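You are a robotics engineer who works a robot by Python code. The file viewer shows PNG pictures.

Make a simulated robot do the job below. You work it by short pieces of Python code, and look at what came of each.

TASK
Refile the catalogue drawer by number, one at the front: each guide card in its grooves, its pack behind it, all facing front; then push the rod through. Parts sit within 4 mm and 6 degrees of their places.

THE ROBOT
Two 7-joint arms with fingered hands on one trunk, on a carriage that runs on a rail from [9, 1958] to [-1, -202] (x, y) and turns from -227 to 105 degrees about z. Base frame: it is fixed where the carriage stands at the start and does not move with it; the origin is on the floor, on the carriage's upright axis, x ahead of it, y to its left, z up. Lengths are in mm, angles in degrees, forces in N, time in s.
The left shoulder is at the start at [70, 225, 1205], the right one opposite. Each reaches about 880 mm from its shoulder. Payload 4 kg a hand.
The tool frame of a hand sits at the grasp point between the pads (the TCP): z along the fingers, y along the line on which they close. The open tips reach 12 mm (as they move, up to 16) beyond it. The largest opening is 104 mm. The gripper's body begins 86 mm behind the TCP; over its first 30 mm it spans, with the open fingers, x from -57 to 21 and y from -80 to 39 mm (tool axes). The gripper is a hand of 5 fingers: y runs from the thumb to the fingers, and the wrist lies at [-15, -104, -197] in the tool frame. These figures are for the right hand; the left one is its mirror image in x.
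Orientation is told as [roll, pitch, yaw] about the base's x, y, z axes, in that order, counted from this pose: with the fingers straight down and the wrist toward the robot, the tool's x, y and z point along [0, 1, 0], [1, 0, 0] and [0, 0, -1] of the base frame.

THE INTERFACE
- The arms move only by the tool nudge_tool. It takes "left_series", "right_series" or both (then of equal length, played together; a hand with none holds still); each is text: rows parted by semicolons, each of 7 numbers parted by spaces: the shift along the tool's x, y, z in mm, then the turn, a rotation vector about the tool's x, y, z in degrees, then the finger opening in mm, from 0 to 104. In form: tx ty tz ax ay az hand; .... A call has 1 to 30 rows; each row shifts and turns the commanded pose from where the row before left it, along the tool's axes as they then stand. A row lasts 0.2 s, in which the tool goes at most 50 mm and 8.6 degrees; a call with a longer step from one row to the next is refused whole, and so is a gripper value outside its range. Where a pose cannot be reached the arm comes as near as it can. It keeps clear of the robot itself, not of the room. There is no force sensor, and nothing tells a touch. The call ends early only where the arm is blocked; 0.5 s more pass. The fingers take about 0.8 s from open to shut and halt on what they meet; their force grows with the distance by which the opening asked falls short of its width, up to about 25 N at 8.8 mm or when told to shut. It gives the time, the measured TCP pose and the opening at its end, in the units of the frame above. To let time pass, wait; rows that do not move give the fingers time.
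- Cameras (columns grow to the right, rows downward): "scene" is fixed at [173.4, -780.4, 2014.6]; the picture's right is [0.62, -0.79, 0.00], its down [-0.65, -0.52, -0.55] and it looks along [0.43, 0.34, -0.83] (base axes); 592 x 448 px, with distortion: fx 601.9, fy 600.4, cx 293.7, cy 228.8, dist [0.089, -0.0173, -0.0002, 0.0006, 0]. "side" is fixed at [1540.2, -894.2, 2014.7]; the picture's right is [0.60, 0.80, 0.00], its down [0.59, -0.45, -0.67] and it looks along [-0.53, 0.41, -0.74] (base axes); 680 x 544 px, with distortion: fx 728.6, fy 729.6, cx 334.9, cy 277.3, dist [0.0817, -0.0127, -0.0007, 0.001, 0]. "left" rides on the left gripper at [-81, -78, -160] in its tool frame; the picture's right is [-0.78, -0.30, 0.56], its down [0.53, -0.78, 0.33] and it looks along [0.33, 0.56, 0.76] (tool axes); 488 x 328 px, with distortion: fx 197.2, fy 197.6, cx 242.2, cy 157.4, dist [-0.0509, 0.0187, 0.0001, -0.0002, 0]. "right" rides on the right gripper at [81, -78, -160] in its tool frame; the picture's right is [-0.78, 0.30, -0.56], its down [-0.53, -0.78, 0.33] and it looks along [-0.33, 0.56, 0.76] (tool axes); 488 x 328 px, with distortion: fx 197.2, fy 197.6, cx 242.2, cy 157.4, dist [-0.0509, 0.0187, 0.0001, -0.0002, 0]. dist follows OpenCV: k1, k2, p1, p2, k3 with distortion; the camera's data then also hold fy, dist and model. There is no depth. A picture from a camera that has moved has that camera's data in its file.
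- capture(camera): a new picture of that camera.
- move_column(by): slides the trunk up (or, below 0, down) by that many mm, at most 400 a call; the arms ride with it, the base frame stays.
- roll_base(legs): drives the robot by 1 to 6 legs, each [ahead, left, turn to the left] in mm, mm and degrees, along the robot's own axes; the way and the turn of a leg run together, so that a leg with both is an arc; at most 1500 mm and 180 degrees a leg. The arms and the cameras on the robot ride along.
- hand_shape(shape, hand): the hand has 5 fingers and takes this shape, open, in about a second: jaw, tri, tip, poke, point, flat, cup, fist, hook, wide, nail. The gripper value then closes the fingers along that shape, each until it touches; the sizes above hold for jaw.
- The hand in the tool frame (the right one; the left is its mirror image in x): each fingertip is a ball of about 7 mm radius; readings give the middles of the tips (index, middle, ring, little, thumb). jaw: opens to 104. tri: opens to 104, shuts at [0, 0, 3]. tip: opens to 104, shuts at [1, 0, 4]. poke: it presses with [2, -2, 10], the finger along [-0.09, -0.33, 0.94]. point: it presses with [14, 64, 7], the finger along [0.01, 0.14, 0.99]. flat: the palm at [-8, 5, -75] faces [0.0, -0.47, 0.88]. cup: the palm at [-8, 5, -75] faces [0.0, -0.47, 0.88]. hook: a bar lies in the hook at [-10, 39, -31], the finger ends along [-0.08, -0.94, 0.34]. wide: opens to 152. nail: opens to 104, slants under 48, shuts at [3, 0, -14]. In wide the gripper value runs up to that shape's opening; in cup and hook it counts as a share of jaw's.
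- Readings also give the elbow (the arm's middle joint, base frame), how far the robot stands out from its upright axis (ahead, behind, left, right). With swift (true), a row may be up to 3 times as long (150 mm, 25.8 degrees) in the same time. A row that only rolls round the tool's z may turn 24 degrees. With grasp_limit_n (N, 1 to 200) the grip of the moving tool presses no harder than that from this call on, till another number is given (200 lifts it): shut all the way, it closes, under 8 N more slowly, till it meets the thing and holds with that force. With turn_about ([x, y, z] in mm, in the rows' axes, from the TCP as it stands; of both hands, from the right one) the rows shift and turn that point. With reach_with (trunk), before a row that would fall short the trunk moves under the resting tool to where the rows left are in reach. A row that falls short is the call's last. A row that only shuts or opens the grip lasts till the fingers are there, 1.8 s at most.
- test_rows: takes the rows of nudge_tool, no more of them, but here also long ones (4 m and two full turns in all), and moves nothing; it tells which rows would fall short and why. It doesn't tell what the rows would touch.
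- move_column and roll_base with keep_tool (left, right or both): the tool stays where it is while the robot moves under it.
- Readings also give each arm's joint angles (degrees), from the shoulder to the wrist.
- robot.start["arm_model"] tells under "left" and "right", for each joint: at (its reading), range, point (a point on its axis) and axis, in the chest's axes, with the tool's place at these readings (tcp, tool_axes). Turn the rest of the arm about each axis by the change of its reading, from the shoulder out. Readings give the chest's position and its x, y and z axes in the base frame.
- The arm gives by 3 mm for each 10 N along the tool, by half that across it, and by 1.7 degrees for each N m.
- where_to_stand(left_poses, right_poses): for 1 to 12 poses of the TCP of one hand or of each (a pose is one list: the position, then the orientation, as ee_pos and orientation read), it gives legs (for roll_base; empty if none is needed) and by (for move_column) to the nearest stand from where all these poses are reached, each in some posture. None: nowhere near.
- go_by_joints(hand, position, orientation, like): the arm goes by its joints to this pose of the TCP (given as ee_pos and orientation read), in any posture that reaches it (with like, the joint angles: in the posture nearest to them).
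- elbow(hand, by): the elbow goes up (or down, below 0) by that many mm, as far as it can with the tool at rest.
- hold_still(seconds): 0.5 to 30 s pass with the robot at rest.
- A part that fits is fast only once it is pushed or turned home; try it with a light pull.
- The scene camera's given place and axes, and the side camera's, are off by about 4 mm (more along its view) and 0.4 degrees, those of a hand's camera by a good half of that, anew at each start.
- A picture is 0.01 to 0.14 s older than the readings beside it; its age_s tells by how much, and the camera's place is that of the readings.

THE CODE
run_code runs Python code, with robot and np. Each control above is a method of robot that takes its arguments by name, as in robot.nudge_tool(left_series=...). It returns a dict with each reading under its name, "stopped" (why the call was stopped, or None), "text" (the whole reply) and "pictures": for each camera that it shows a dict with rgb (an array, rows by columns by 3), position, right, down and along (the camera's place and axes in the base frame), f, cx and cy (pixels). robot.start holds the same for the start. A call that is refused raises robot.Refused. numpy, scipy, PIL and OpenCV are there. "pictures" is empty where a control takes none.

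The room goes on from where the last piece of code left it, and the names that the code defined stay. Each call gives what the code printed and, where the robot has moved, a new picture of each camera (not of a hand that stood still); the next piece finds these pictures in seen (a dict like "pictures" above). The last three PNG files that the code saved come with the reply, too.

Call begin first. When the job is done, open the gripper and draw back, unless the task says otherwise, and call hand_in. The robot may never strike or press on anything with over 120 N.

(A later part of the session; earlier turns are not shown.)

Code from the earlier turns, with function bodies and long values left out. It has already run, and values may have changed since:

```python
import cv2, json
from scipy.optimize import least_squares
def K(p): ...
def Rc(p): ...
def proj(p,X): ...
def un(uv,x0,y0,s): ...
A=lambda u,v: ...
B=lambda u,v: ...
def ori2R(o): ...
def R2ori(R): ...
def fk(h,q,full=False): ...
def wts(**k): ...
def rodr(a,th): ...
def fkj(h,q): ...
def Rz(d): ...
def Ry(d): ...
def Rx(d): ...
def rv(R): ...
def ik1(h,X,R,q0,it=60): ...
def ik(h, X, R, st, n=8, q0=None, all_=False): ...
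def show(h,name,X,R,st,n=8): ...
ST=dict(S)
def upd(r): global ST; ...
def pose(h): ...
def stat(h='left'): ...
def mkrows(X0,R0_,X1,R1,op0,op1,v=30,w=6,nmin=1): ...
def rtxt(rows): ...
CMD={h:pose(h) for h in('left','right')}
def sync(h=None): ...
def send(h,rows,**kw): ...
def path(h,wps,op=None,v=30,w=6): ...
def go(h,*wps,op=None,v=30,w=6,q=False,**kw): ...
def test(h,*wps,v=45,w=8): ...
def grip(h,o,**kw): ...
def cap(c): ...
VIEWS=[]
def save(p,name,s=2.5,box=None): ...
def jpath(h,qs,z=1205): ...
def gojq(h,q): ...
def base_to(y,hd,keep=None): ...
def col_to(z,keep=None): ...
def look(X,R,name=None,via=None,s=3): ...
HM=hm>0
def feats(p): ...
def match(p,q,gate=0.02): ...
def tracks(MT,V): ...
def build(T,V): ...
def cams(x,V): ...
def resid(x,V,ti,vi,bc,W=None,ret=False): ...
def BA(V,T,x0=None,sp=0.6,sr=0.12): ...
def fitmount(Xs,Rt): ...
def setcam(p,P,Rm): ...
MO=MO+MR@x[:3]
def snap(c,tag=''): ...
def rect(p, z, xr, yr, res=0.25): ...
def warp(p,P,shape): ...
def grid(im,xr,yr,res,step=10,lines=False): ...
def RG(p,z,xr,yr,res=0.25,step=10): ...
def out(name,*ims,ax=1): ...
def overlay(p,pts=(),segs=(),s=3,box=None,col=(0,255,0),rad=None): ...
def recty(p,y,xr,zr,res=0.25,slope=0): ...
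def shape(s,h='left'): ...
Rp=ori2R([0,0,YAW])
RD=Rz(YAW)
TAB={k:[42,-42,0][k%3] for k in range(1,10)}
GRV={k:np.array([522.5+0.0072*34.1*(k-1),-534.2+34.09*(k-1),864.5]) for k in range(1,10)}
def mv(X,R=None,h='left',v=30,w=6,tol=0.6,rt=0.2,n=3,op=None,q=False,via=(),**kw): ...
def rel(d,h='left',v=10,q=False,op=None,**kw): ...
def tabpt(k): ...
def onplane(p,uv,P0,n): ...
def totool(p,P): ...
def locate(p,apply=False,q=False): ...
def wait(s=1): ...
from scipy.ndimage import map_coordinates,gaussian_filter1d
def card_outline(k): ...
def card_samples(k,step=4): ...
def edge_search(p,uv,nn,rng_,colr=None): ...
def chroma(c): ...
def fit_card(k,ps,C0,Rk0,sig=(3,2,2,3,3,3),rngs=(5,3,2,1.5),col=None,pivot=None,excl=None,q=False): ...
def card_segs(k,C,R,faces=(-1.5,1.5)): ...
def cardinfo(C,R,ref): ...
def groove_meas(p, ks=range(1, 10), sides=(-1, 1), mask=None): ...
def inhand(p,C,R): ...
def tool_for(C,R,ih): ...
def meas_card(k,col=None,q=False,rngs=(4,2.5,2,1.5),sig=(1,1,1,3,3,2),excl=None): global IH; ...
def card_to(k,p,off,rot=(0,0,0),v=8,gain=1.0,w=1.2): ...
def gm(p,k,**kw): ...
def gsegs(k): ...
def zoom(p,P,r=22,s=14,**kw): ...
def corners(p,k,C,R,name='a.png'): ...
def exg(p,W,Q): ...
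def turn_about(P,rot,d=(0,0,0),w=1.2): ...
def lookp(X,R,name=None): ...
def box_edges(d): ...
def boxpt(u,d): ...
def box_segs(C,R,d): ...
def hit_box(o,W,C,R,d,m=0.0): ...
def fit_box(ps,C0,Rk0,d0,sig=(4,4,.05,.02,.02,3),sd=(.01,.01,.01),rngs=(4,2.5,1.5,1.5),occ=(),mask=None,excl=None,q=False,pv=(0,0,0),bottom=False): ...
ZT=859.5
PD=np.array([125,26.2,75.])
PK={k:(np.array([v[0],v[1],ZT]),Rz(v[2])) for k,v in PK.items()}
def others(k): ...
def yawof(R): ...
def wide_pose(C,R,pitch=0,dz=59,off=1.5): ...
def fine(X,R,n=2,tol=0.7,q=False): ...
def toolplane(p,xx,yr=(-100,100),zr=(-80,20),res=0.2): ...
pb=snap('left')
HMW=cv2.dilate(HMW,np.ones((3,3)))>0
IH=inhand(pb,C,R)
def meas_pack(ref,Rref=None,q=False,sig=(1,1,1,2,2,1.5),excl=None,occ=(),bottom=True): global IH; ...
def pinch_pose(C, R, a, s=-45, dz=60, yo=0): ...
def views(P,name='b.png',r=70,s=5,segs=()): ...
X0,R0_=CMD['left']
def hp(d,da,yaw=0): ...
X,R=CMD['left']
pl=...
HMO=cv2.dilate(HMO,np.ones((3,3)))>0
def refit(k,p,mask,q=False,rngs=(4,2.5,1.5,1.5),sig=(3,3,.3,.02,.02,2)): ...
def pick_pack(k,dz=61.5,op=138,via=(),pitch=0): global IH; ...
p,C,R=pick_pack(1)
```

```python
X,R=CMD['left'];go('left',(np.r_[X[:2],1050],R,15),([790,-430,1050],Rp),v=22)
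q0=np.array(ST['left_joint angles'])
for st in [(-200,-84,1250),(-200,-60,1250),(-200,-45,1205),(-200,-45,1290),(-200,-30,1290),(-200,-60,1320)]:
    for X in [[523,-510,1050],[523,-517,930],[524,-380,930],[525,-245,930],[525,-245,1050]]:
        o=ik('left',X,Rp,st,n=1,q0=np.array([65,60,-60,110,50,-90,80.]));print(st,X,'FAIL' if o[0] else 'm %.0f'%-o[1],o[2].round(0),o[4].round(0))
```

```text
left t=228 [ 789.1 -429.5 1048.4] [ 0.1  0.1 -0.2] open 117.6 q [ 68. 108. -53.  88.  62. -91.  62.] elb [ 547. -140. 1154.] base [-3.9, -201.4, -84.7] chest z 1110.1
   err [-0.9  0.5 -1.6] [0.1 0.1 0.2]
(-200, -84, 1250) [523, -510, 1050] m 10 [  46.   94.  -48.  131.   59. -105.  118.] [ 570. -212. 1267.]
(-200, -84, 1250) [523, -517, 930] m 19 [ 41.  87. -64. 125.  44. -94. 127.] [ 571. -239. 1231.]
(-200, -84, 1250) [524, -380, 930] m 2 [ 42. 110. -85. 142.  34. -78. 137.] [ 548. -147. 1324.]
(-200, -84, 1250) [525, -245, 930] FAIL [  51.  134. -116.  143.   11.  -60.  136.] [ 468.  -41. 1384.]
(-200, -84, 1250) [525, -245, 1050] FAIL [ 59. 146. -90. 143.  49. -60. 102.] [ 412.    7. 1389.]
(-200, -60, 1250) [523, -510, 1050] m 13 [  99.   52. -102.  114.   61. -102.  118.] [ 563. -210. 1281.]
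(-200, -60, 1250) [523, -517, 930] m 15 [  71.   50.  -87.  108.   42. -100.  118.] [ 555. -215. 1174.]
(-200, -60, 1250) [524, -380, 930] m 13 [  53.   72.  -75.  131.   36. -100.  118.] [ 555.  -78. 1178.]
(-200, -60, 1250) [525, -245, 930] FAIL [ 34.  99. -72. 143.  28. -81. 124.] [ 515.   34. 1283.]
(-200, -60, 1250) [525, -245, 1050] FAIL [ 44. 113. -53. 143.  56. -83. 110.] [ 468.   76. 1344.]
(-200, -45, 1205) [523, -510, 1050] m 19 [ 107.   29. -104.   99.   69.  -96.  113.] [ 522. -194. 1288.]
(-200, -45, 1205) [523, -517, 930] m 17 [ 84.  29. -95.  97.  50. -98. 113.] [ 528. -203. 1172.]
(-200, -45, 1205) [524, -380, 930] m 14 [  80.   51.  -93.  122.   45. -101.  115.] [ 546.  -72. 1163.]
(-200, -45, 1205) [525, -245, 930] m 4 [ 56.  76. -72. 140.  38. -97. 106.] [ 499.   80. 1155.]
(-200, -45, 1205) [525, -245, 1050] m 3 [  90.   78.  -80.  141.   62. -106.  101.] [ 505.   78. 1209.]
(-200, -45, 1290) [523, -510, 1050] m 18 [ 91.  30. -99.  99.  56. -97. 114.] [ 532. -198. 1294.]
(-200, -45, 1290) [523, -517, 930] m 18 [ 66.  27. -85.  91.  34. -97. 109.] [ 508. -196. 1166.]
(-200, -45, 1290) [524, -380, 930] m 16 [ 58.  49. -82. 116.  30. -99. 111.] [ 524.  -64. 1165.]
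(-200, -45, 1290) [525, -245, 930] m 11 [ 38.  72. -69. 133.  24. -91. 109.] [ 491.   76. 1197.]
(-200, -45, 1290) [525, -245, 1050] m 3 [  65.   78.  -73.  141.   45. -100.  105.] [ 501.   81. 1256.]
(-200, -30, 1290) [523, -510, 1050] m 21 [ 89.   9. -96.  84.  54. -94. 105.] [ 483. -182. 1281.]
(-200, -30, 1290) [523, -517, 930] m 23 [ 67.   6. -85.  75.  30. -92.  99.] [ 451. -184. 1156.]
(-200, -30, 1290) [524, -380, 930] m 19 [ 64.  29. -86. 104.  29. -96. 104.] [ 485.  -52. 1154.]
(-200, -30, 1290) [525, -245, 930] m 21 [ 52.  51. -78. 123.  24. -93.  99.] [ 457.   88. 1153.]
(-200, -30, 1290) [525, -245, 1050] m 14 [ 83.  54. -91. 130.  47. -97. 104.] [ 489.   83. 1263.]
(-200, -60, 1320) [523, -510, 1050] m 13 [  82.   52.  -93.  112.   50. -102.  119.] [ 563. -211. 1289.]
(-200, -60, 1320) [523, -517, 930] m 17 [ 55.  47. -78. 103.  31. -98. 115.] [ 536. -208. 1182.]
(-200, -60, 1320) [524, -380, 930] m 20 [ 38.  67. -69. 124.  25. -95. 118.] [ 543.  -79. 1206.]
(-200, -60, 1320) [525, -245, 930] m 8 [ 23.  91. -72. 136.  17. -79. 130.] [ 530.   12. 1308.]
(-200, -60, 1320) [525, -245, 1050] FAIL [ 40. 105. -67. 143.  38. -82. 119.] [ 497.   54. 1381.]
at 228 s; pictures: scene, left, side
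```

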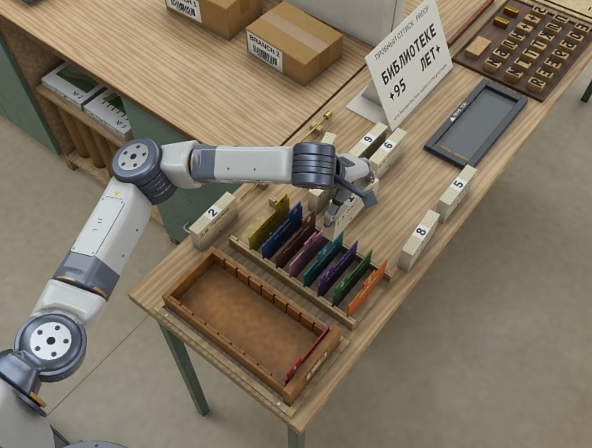

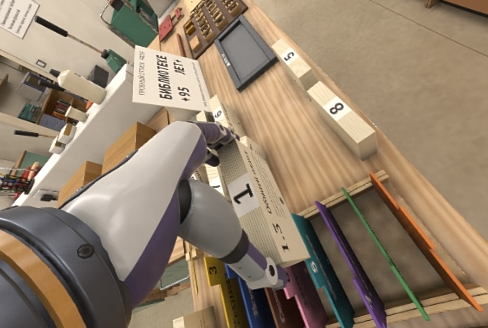

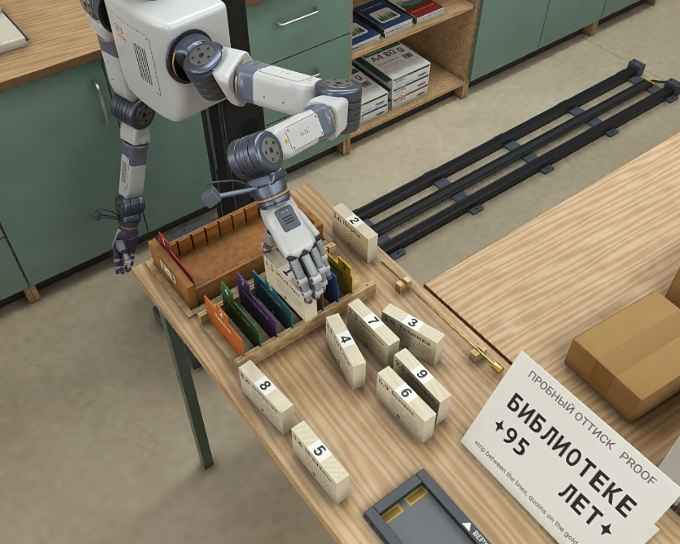

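```python
SLOT={k:GRV[k]+RD@np.array([0,17.05,0]) for k in GRV}
col_to(1260,keep='left');base_to(-200,-46,keep='left')
def pack_to(k,p,off,rot=(0,0,0),v=8,w=1.0):
    Xt,Rt=tool_for(SLOT[k]+RD@np.array(off,float),RD@cv2.Rodrigues(np.radians(np.array(rot,float)))[0],IH)
    CMD['left']=(p['X'],p['R']);r=go('left',(Xt,Rt),v=v,q=True);wait(w);return r
Xt,Rt=tool_for(SLOT[1]+[0,14,52],RD,IH)
wps=[(np.r_[Xt[:2],1050],Rt),(Xt,Rt,12)];test('left',*wps,(Xt+[0,-14,-52],Rt))
```

```text
left t=230 [ 790.7 -430.2 1049.2] [ 0.2  0.2 -0.2] open 117.6 q [ 65. 110. -77.  92.  61. -68.  78.] elb [ 546. -133. 1303.] base [-3.9, -201.4, -84.7] chest z 1258.3
[]
left t=236 [ 791.1 -423.1 1051. ] [-0.2  0.1  0.4] open 117.5 q [ 77.  42. -68.  66.  42. -83.  67.] elb [ 545. -125. 1208.] base [2.9, -198.1, -45.5] chest z 1259.8
every row is in reach
left fingertips at the last pose, as now bent (base frame): [[588.0, -526.0, 932.0], [587.0, -509.0, 930.0], [582.0, -492.0, 930.0], [580.0, -475.0, 948.0], [451.0, -520.0, 934.0]]
at 236 s; pictures: scene, right, left, side
```

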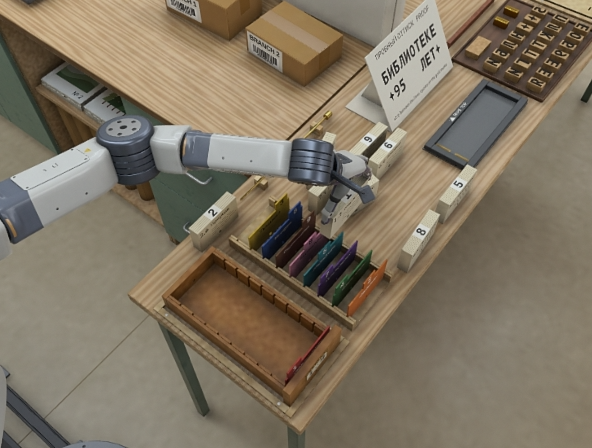

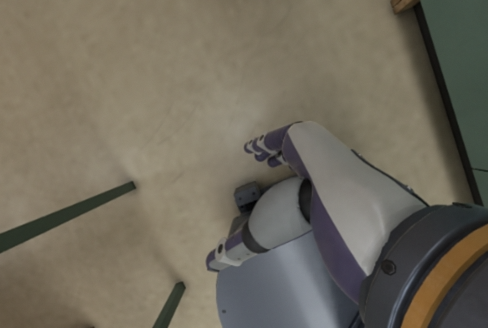

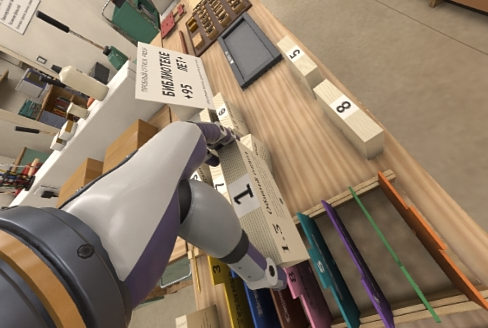

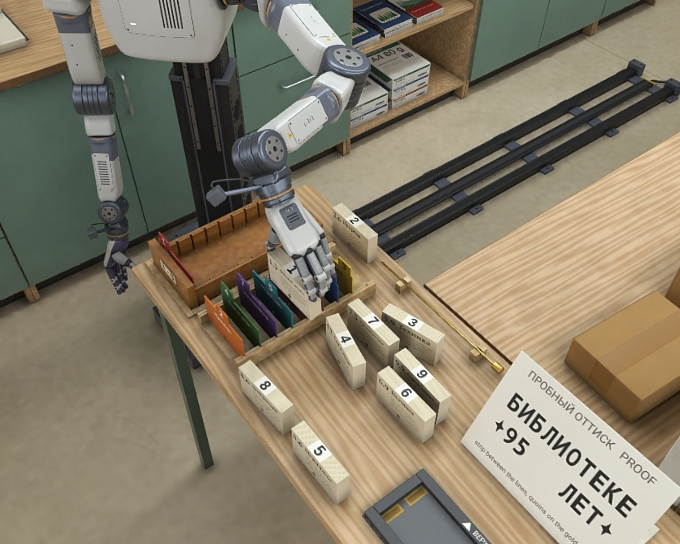

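```python
go('left',*wps,v=22);wait(1)
p,C,R=meas_pack(SLOT[1])
def drawer_segs():
    S_=[]
    for s in(-1,1):
        for xx in(63.6,69.5,75.7): S_.append((GRV[1]+RD@[s*xx,-5,43.5],GRV[9]+RD@[s*xx,33,43.5]))
    return S_
def packpic(p,C,R,k):
    segs=box_segs(C,R,PD)+drawer_segs()+card_segs(k,GRV[k],RD,(1.5,))
    out('a.png',overlay(p,segs=segs,s=4,box=(180,90,400,328)),overlay(p,s=4,box=(220,90,360,328)))
packpic(p,C,R,1)
```

```text
left t=241 [ 522.2 -504.6  983.2] [-0.9  0.3 -0.3] open 118.0 q [  73.   31.  -81.  100.   40. -104.  108.] elb [ 523. -184. 1173.] base [2.9, -198.1, -45.5] chest z 1259.8
   err [0.9 0.1 1.1] [0.4 0.1 0. ]
  loc n=152 near=9 TCP [520.46, -503.35, 982.96] reading [522.2, -504.4, 983.3] drot [-0.03, 0.16, -0.08] sig [0.25, 0.31, 0.42, 0.02, 0.03, 0.02]
  box [ 520.1 -502.1  916.5] rot [0.37, 0.7, -0.43] d [125.   26.2  75. ] sd [0.51, 0.21, 0.49, 0.09, 0.41, 0.15] n [94] med [0.07]
  pack off [-2.61, 15.27, 52.04] rot [0.37, 0.7, -0.05] IH [ 2.3  0.2 66.4] open 118.6
at 242 s; pictures: scene, left, side, a.png
```

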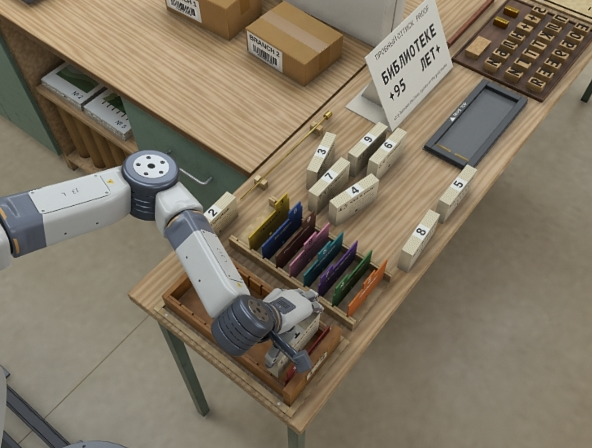

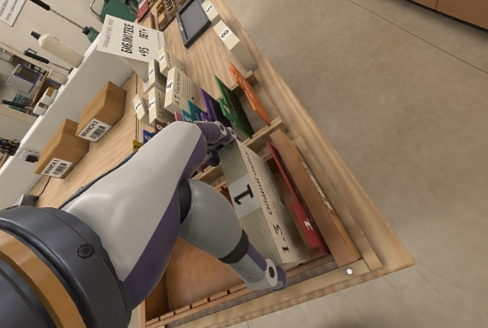

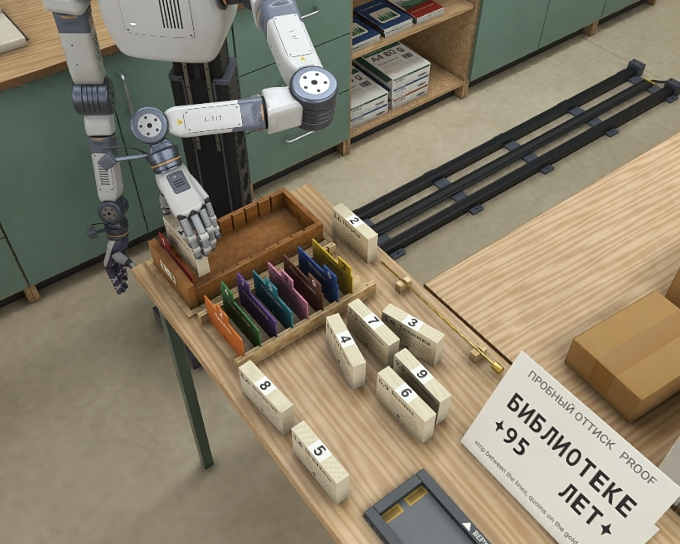

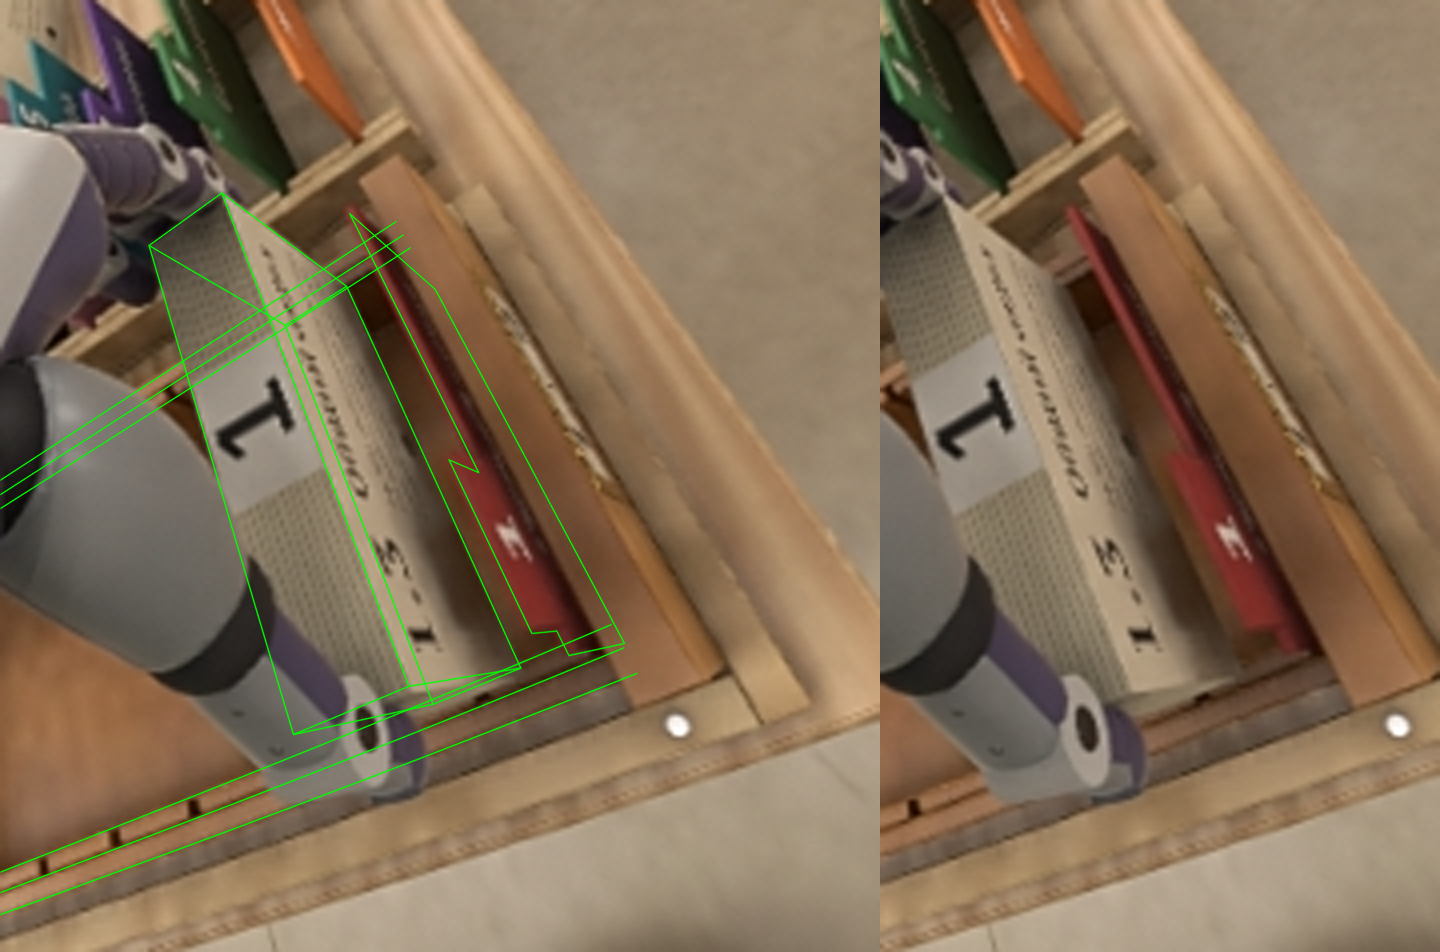

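```python
pack_to(1,p,[0,6,47]);p,C,R=meas_pack(SLOT[1],bottom=True)
def packends(p,C,R,k):
    rows=[np.concatenate([zoom(p,SLOT[k]+RD@[s*63,-6,43.5],segs=sg,r=25,s=12) for s in(1,-1)],1) for sg in([],box_segs(C,R,PD)+drawer_segs())]
    out('a.png',*rows,ax=0)
packends(p,C,R,1)
```

```text
loc n=153 near=13 TCP [521.83, -512.04, 977.13] reading [523.7, -511.3, 976.3] drot [-0.04, -0.02, -0.0] sig [0.24, 0.34, 0.46, 0.02, 0.03, 0.02]
  box [ 524.  -510.9  909.5] rot [-0.06, -1.77, -0.62] d [125.   26.2  75. ] sd [0.51, 0.21, 0.49, 0.1, 0.43, 0.17] n [85] med [0.1]
  pack off [1.3, 6.52, 44.99] rot [-0.06, -1.77, -0.24] IH [ 3.1  2.  67.6] open 118.7
at 243 s; pictures: scene, left, side, a.png
```

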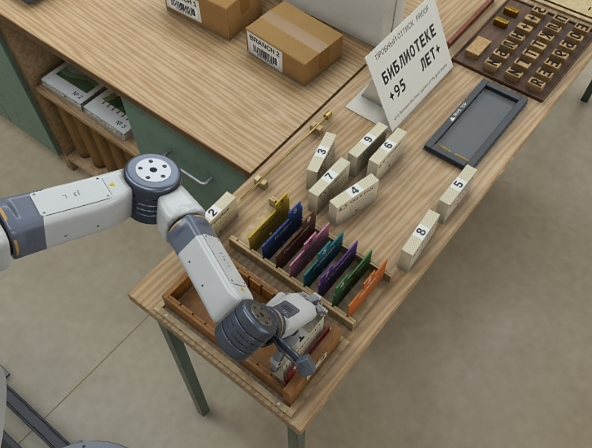

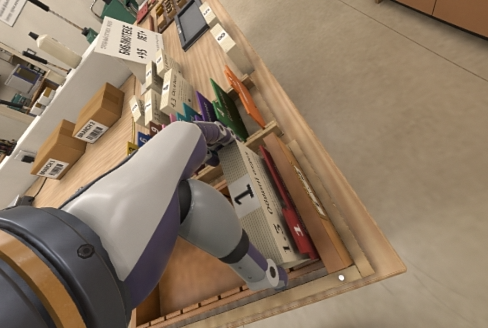

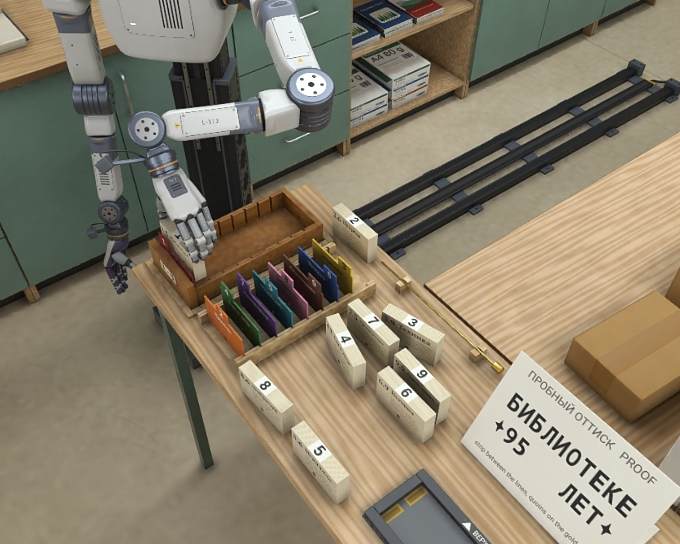

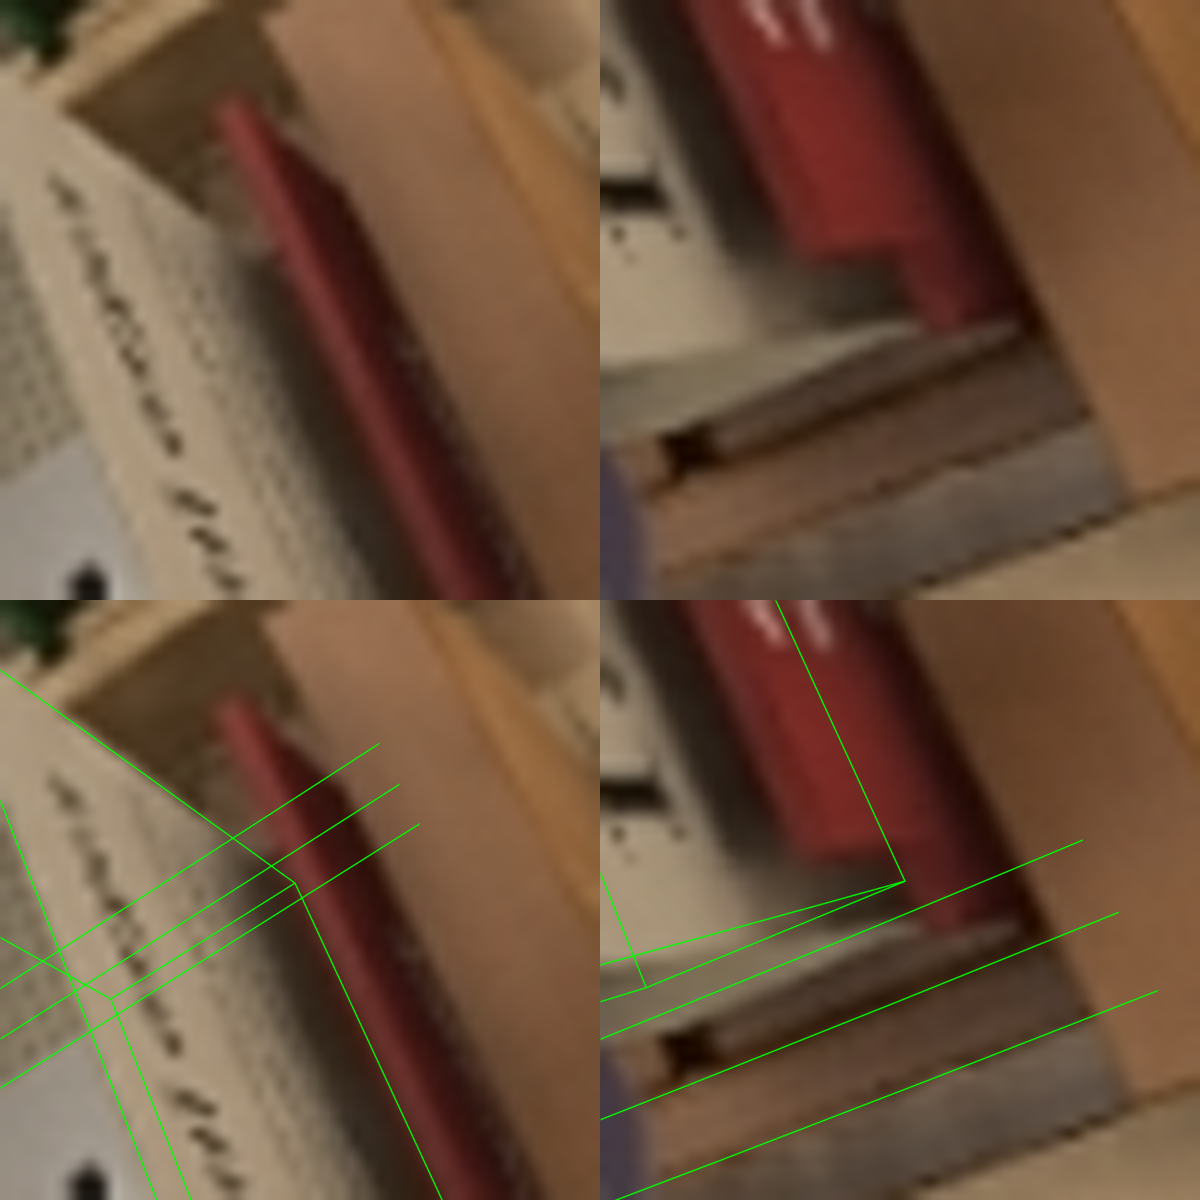

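```python
import inspect
def fit_box(ps,C0,Rk0,d0,sig=(4,4,.05,.02,.02,3),sd=(.01,.01,.01),rngs=(4,2.5,1.5,1.5),occ=(),mask=None,excl=None,q=False,pv=(0,0,0),bottom=False,graz=0.025,dbg=None):
    U=[];Tn=[];N1=[];N2=[]
    for a,b,n1,n2 in box_edges(d0):
        if a[2]==-1 and b[2]==-1 and not bottom: continue
        L=np.linalg.norm(boxpt(a,d0)-boxpt(b,d0));m=3.5 if L>30 else 2.5
        for s in np.linspace(m/L,1-m/L,max(3,int(L/(4 if L>30 else 2)))): U.append(a+(b-a)*s);Tn.append((b-a)/2);N1.append(n1);N2.append(n2)
    U,Tn,N1,N2=map(np.array,(U,Tn,N1,N2));x=np.zeros(9);sg=np.r_[sig,sd];pv=np.array(pv,float)
    def P_(x):
        R=cv2.Rodrigues(np.radians(x[3:6]))[0]@Rk0;return C0+Rk0@pv+x[:3]-R@pv,R,np.array(d0)+x[6:]
    for it,rg in enumerate(rngs):
        C,R,d=P_(x);obs=[]
        for p in ps:
            W=C+boxpt(U,d)@R.T;v=p['position']-W;v/=np.linalg.norm(v,axis=1)[:,None]
            c1=np.sum(v*(N1@R.T),1);c2=np.sum(v*(N2@R.T),1);sil=c1*c2<0
            ok=((c1>0)|(c2>0))&(np.minimum(np.abs(c1),np.abs(c2))>np.where(sil,graz,0.04))
            Xc=(W-p['position'])@Rc(p).T;ok&=(Xc[:,2]>0)&(np.hypot(Xc[:,0],Xc[:,1])<2*Xc[:,2])
            uv=proj(p,W);tv=proj(p,W+Tn@R.T)-uv;tv/=np.linalg.norm(tv,axis=1)[:,None];nn=np.c_[-tv[:,1],tv[:,0]]
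            h,w=p['rgb'].shape[:2];ok&=(uv[:,0]>4)&(uv[:,0]<w-5)&(uv[:,1]>4)&(uv[:,1]<h-5);ui=np.clip(uv.round(),0,[w-1,h-1]).astype(int)
            if p['cam']=='left': ok&=~(p.get('mask',HM) if mask is None else mask)[ui[:,1],ui[:,0]]
            for b in occ: ok&=~hit_box(p['position'],W,*b,m=1.5)
            if excl is not None: ok&=~excl(p,W,boxpt(U,d))
            if not ok.any(): continue
            dd,m=edge_search(p,uv[ok],nn[ok],rg if p['cam']=='left' else max(1.2,rg*.6));o2=m>3
            obs.append((p,U[ok][o2],(uv[ok]+nn[ok]*dd[:,None])[o2],nn[ok][o2]))
        obs=[o for o in obs if len(o[1])]
        def rs(x):
            C,R,d=P_(x);return [np.sum((proj(p,C+boxpt(Ul,d)@R.T)-uv)*nn,1) for p,Ul,uv,nn in obs]
        def fun(x):
            r=np.concatenate(rs(x))/(0.3 if it>1 else 0.8);return np.r_[np.sign(r)*np.sqrt(2*np.log1p(r*r/2)),x/sg]
        s=least_squares(fun,x,x_scale=sg);x=s.x
    C,R,d=P_(x)
    if dbg is not None: dbg.append(obs)
    if not q: print('  box',C.round(1),'rot',np.degrees(rv(R)).round(2).tolist(),'sd',np.sqrt(np.diag(np.linalg.inv(s.jac.T@s.jac)))[:6].round(2).tolist(),'n',[len(r) for r in rs(x)],'med',[round(float(np.median(np.abs(r))),2) for r in rs(x)])
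    return C,R,d
def guide_occ(k): return [(GRV[k],RD,np.array([135,5,76.])),(GRV[k]+RD@[TAB[k],0,0],RD,np.array([40,5,98.]))]
def drawer_occ():
    mid=(GRV[1]+GRV[9])/2+[0,15,0];return [(mid+RD@[s*71.5,0,0],RD,np.array([10,320,41.])) for s in(-1,1)]
def showobs(p,obs,segs,box=(200,120,330,300),s=7):
    im=overlay(p,segs=segs,s=s,box=box)
    for o in obs:
        if o[0] is p:
            for u in (o[2]-box[:2]+.5)*s-.5: cv2.circle(im,tuple(u.round().astype(int)),2,(255,0,255),-1)
    return im
dbg=[]
C,R,d=fit_box([p],p['X']+p['R']@np.array([2.3,-0.5,66.4]),Ry(1.2)@RD,PD,sig=(1,1,1,1,1,1),pv=(0,0,66),bottom=True,rngs=(2,1.5,1.5,1.2),occ=guide_occ(1),dbg=dbg)
print(RD.T@(C-SLOT[1]),inhand(p,C,R)[0])
dbg2=[];C2,R2,d=fit_box([pb],pb['X']+pb['R']@np.array([2.6,1,66.4]),Rz(3.8)@Ry(1),PD,sig=(1,1,1,1,1,1),pv=(0,0,66),bottom=True,rngs=(2,1.5,1.5,1.2),mask=HMW,dbg=dbg2)
out('a.png',showobs(p,dbg[0],box_segs(C,R,PD),s=6),showobs(pb,dbg2[0],box_segs(C2,R2,PD),s=6))
```

```text
box [ 520.  -513.5  912.6] rot [-1.01, 0.71, 0.34] sd [0.09, 0.09, 0.17, 0.21, 0.11, 0.08] n [89] med [0.1]
[-2.7  3.9 48.1] [ 0.4 -2.  64.5]
  box [ 892.6 -489.1  872.1] rot [0.4, 0.21, 3.82] sd [0.09, 0.1, 0.21, 0.09, 0.11, 0.07] n [108] med [0.14]
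at 243 s; pictures: a.png
```

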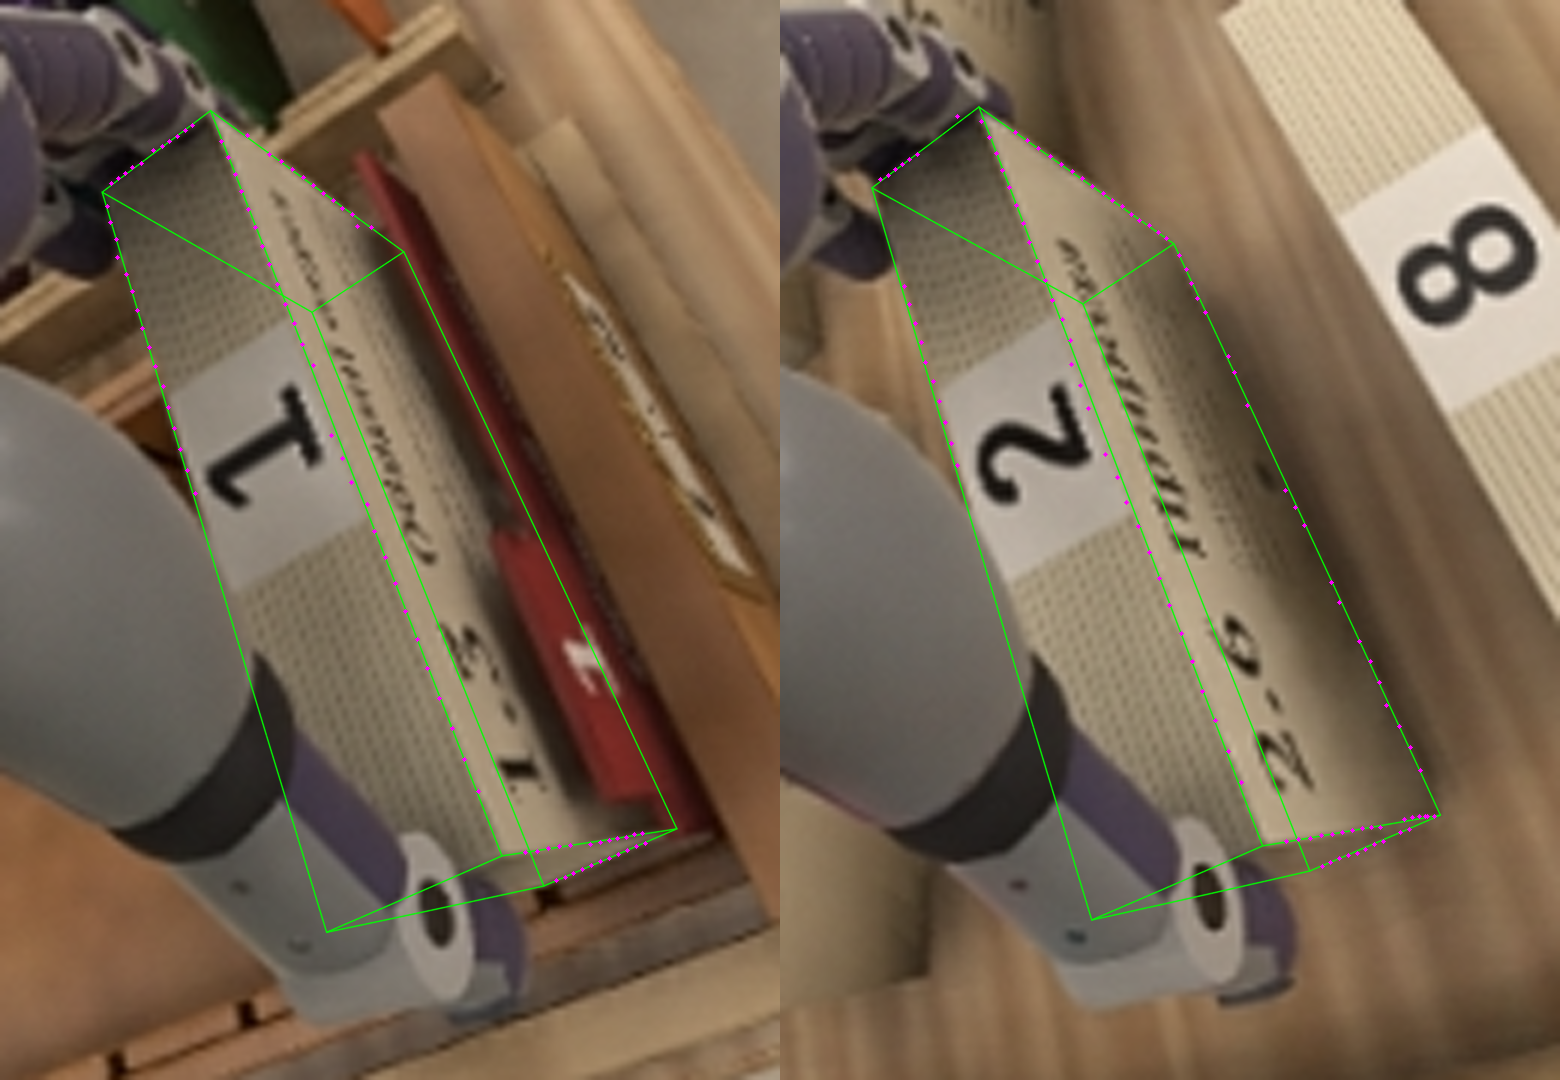

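```python
def xprof(p,s,y0,y1,mask=None):
    dx=np.arange(58,80,0.1);dy=np.arange(y0,y1,0.5);DX,DY=np.meshgrid(dx*s,dy)
    P=GRV[1]+np.c_[DX.ravel(),DY.ravel(),np.full(DX.size,43.5)]@RD.T;uv=proj(p,P)
    g=cv2.cvtColor(p['rgb'],cv2.COLOR_RGB2GRAY).astype(np.float32)
    ok=(uv[:,0]>1)&(uv[:,0]<486)&(uv[:,1]>1)&(uv[:,1]<326);ui=np.clip(uv.round(),0,[487,327]).astype(int)
    if mask is not None: ok&=~mask[ui[:,1],ui[:,0]]
    v=map_coordinates(g,[uv[:,1],uv[:,0]],order=3,mode='nearest').reshape(DX.shape);ok=ok.reshape(DX.shape)[:,(dx>66)&(dx<73)].all(1)
    ok&=np.abs((dy+17.05)%34.09-17.05)>3.5
    return dx,(v[ok].mean(0) if ok.sum()>6 else None)
def darkline(p,s,y0,y1,mask=None):
    dx,v=xprof(p,s,y0,y1,mask)
    if v is None: return None
    c=gaussian_filter1d(v,6,order=2);w=(dx>67)&(dx<72.5);return round(float(dx[w][c[w].argmax()]),2)
for i in (0,1,2,3,4,5,9,10,13,14,15,16):
    print(i,[[darkline(VIEWS[i],s,a,b,HM) for a,b in((0,100),(100,200),(200,300))] for s in(-1,1)])
print(darkline(p,-1,10,50,HMW),darkline(p,-1,70,200,HMW))
import matplotlib;matplotlib.use('Agg');import matplotlib.pyplot as plt
f,ax=plt.subplots(1,2,figsize=(13,5))
for j,s in enumerate((-1,1)):
    for i in (0,1,2,4,5,9,10,15,16):
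        dx,v=xprof(VIEWS[i],s,60,200,HM)
        if v is not None: ax[j].plot(dx,v,label=str(i))
    ax[j].grid();ax[j].legend()
f.savefig('a.png');plt.close(f)
```

```text
0 [[69.4, 69.4, None], [69.0, 69.0, None]]
1 [[69.4, 69.5, 69.5], [69.2, 69.3, 69.3]]
2 [[69.4, 69.6, 69.6], [69.1, 69.4, 69.3]]
3 [[69.5, 69.5, 69.5], [69.3, 69.5, 69.6]]
4 [[69.3, 69.3, None], [69.3, 69.5, None]]
5 [[None, 69.7, None], [68.9, 69.1, 69.3]]
9 [[None, None, None], [68.3, 68.4, 68.4]]
10 [[None, None, None], [67.9, 67.9, 67.9]]
13 [[69.5, 69.6, 69.6], [69.1, 69.3, 69.3]]
14 [[69.7, 69.8, 69.8], [None, 69.1, 69.1]]
15 [[69.5, 69.5, 69.5], [None, 69.2, None]]
16 [[69.2, 69.3, 69.4], [69.8, None, 70.2]]
69.0 69.1
Traceback (most recent call last):
  File "code62", line 18, in <module>
    import matplotlib;matplotlib.use('Agg');import matplotlib.pyplot as plt
    ^^^^^^^^^^^^^^^^^
ModuleNotFoundError: No module named 'matplotlib'
at 243 s; pictures: none, as the robot has not moved
```

```python
IH=(np.array([1.2,-2,64.8]),inhand(p,C,R)[1])
def meas_slot(k,q=False,sig=(.8,.8,.7,.7,1,1)):
    global IH
    p=snap('left');p['mask']=HMW;locate(p,True,q=True)
    y=34.09*(k-1);dl=[v for v in(darkline(p,-1,y+8,y+50,HMW),darkline(p,-1,y+60,min(y+160,300),HMW) if k<8 else None,darkline(p,-1,y-100,y-30,HMW) if k>=3 else None) if v is not None]
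    if dl and np.ptp(dl)<1:
        sh=RD@np.array([np.mean(dl)-69.5+0.15,0,0]);setcam(p,p['position']+sh,Rc(p).T);p['X']=p['X']+sh
    dbg=[];C,R,d=fit_box([p],p['X']+p['R']@IH[0],p['R']@IH[1],PD,sig=sig,pv=(0,0,66),bottom=True,rngs=(2.5,1.5,1.5,1.2),occ=guide_occ(k)+drawer_occ(),dbg=dbg,q=True)
    IH=inhand(p,C,R);p['obs']=dbg[0]
    print('  TCP',p['X'],'dl',dl,'pack off',(RD.T@(C-SLOT[k])).round(1),'rot',np.degrees(rv(RD.T@R)).round(1),'IH',IH[0],'open',ST['left_opening'],'n',len(dbg[0][0][1]));return p,C,R
pack_to(1,p,[0.3,6,46.5]);p,C,R=meas_slot(1);packends(p,C,R,1)
```

```text
TCP [ 524.3 -512.   975.5] dl [69.1, 69.1] pack off [ 1.1  6.7 46.7] rot [ 0.8 -0.3 -0.6] IH [ 2.2 -1.9 64.3] open 119.5 n 86
at 245 s; pictures: scene, side, a.png
```

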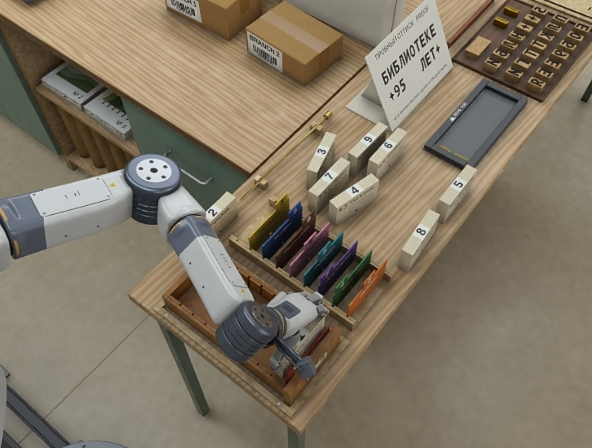

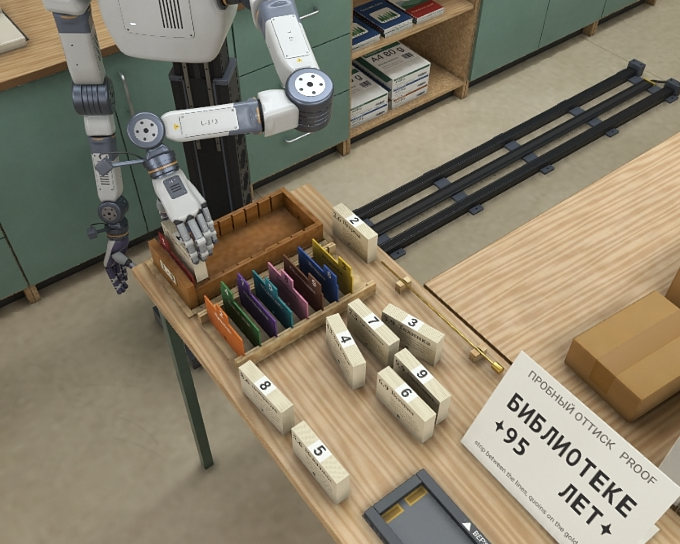

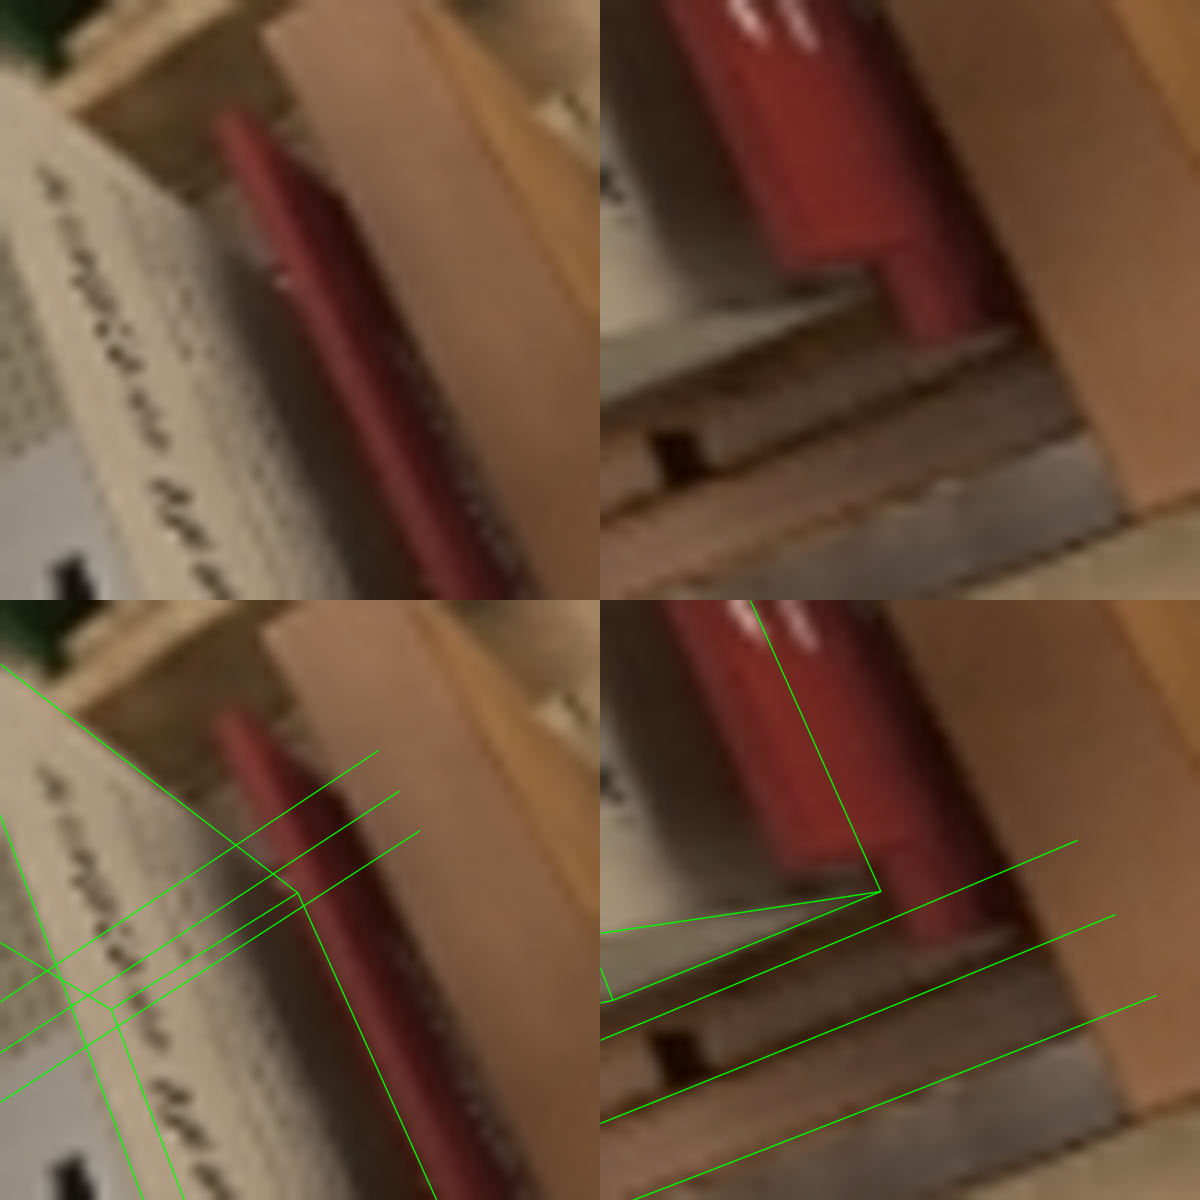

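```python
pack_to(1,p,[0.1,6,45.5],v=2);p,C,R=meas_slot(1)
pack_to(1,p,[0,6,37],v=2);p,C,R=meas_slot(1);packends(p,C,R,1)
```

```text
TCP [ 523.3 -512.5  975.6] dl [69.1, 69.2] pack off [-0.2  5.3 46.5] rot [0.3 0.  0.6] IH [ 1.7 -1.6 64.6] open 119.2 n 82
  TCP [ 523.2 -513.1  965.7] dl [69.0, 69.1] pack off [-0.4  4.8 35.5] rot [-0.1  0.2 -0.5] IH [ 2.5 -1.6 65.7] open 116.2 n 89
at 249 s; pictures: scene, left, side, a.png
```

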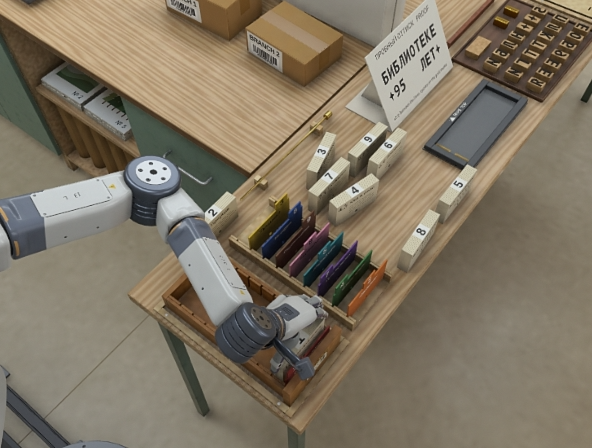

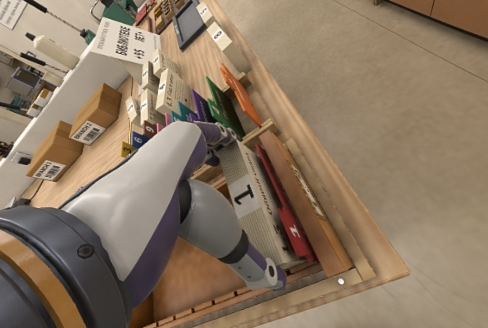

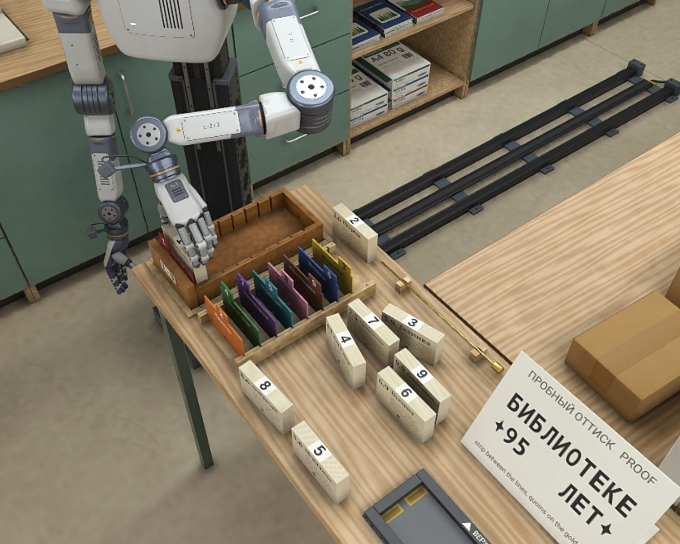

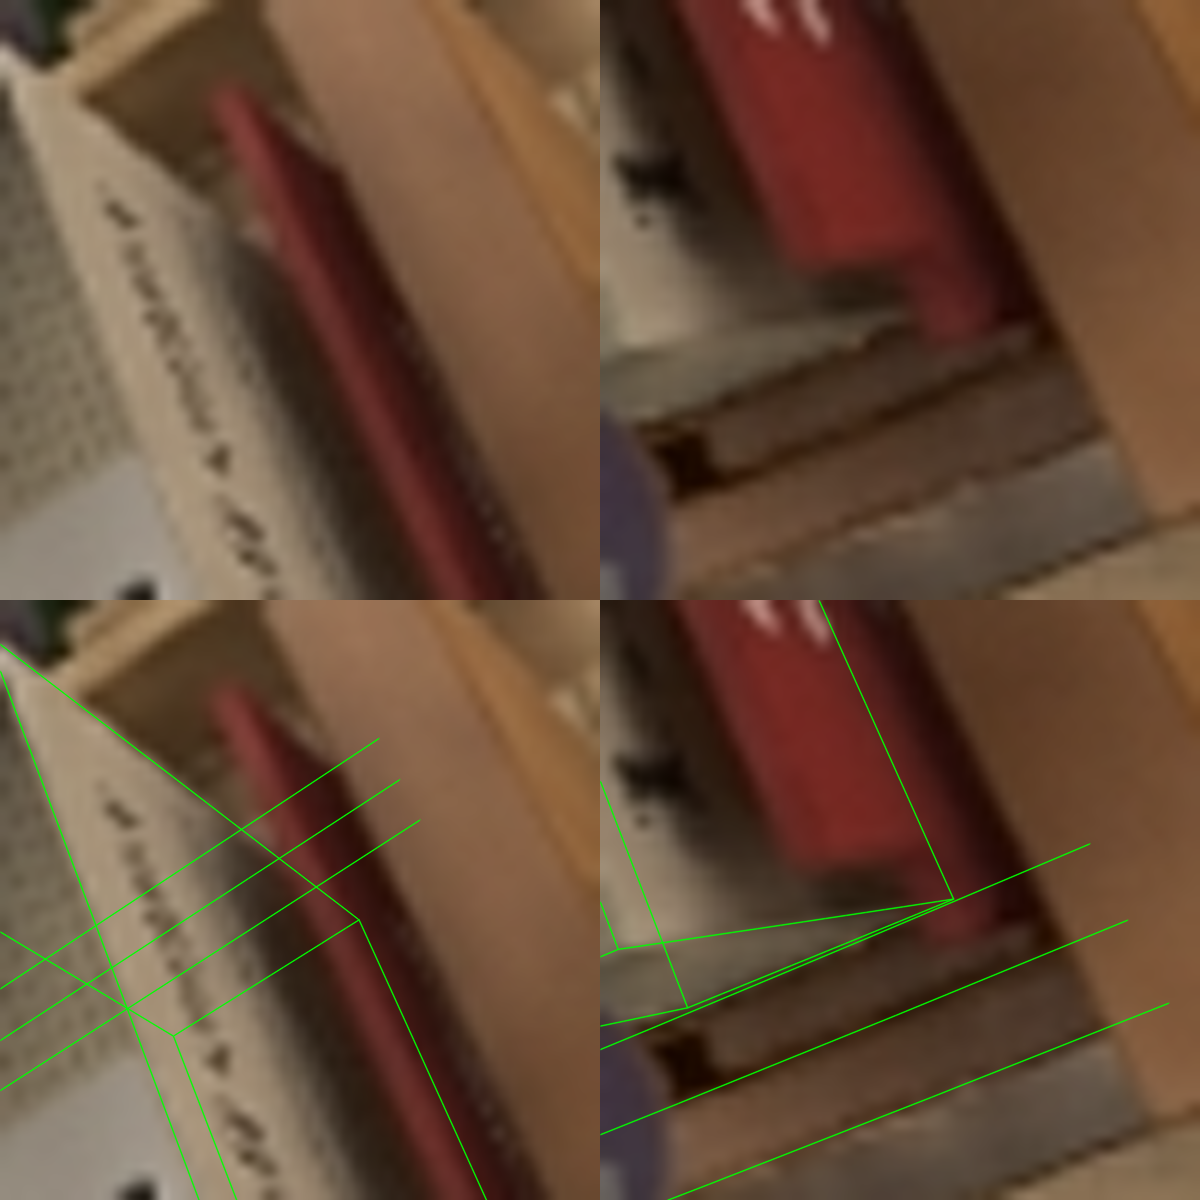

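```python
print(ST['left_fingertips'])
pack_to(1,p,[0,4,4],v=5);p,C,R=meas_slot(1);print(ST['left_fingertips'])
pack_to(1,p,[0,-0.5,2],v=2);p,C,R=meas_slot(1);print(ST['left_fingertips'])
out('a.png',showobs(p,p['obs'],box_segs(C,R,PD),s=6),overlay(p,s=6,box=(200,120,330,300)));views(SLOT[1]+[0,0,70],r=50,s=7)
```

```text
[[-7.1, 67.0, -0.8], [10.3, 66.5, 0.6], [27.6, 60.0, -0.6], [43.5, 58.4, -19.1], [-0.3, -69.5, -4.0]]
  TCP [ 523.7 -512.8  933.2] dl [69.0, 68.9] pack off [1.  5.5 3.7] rot [ 0.6 -0.5  0. ] IH [ 2.6 -1.  64.9] open 118.2 n 44
[[-6.3, 66.4, -1.3], [11.5, 66.1, -0.1], [27.6, 60.0, -0.6], [43.5, 58.4, -19.1], [0.0, -69.2, -4.4]]
  TCP [ 523.4 -518.1  931.2] dl [69.1, 69.2] pack off [ 0.  -0.6  1.6] rot [ 0.  -0.3  0. ] IH [ 2.9 -1.1 65. ] open 118.3 n 35
[[-7.0, 67.5, -1.4], [10.1, 65.6, 0.0], [27.6, 60.0, -0.6], [43.5, 58.4, -19.1], [0.6, -70.4, -3.9]]
at 254 s; pictures: scene, left, side, a.png, b.png
```

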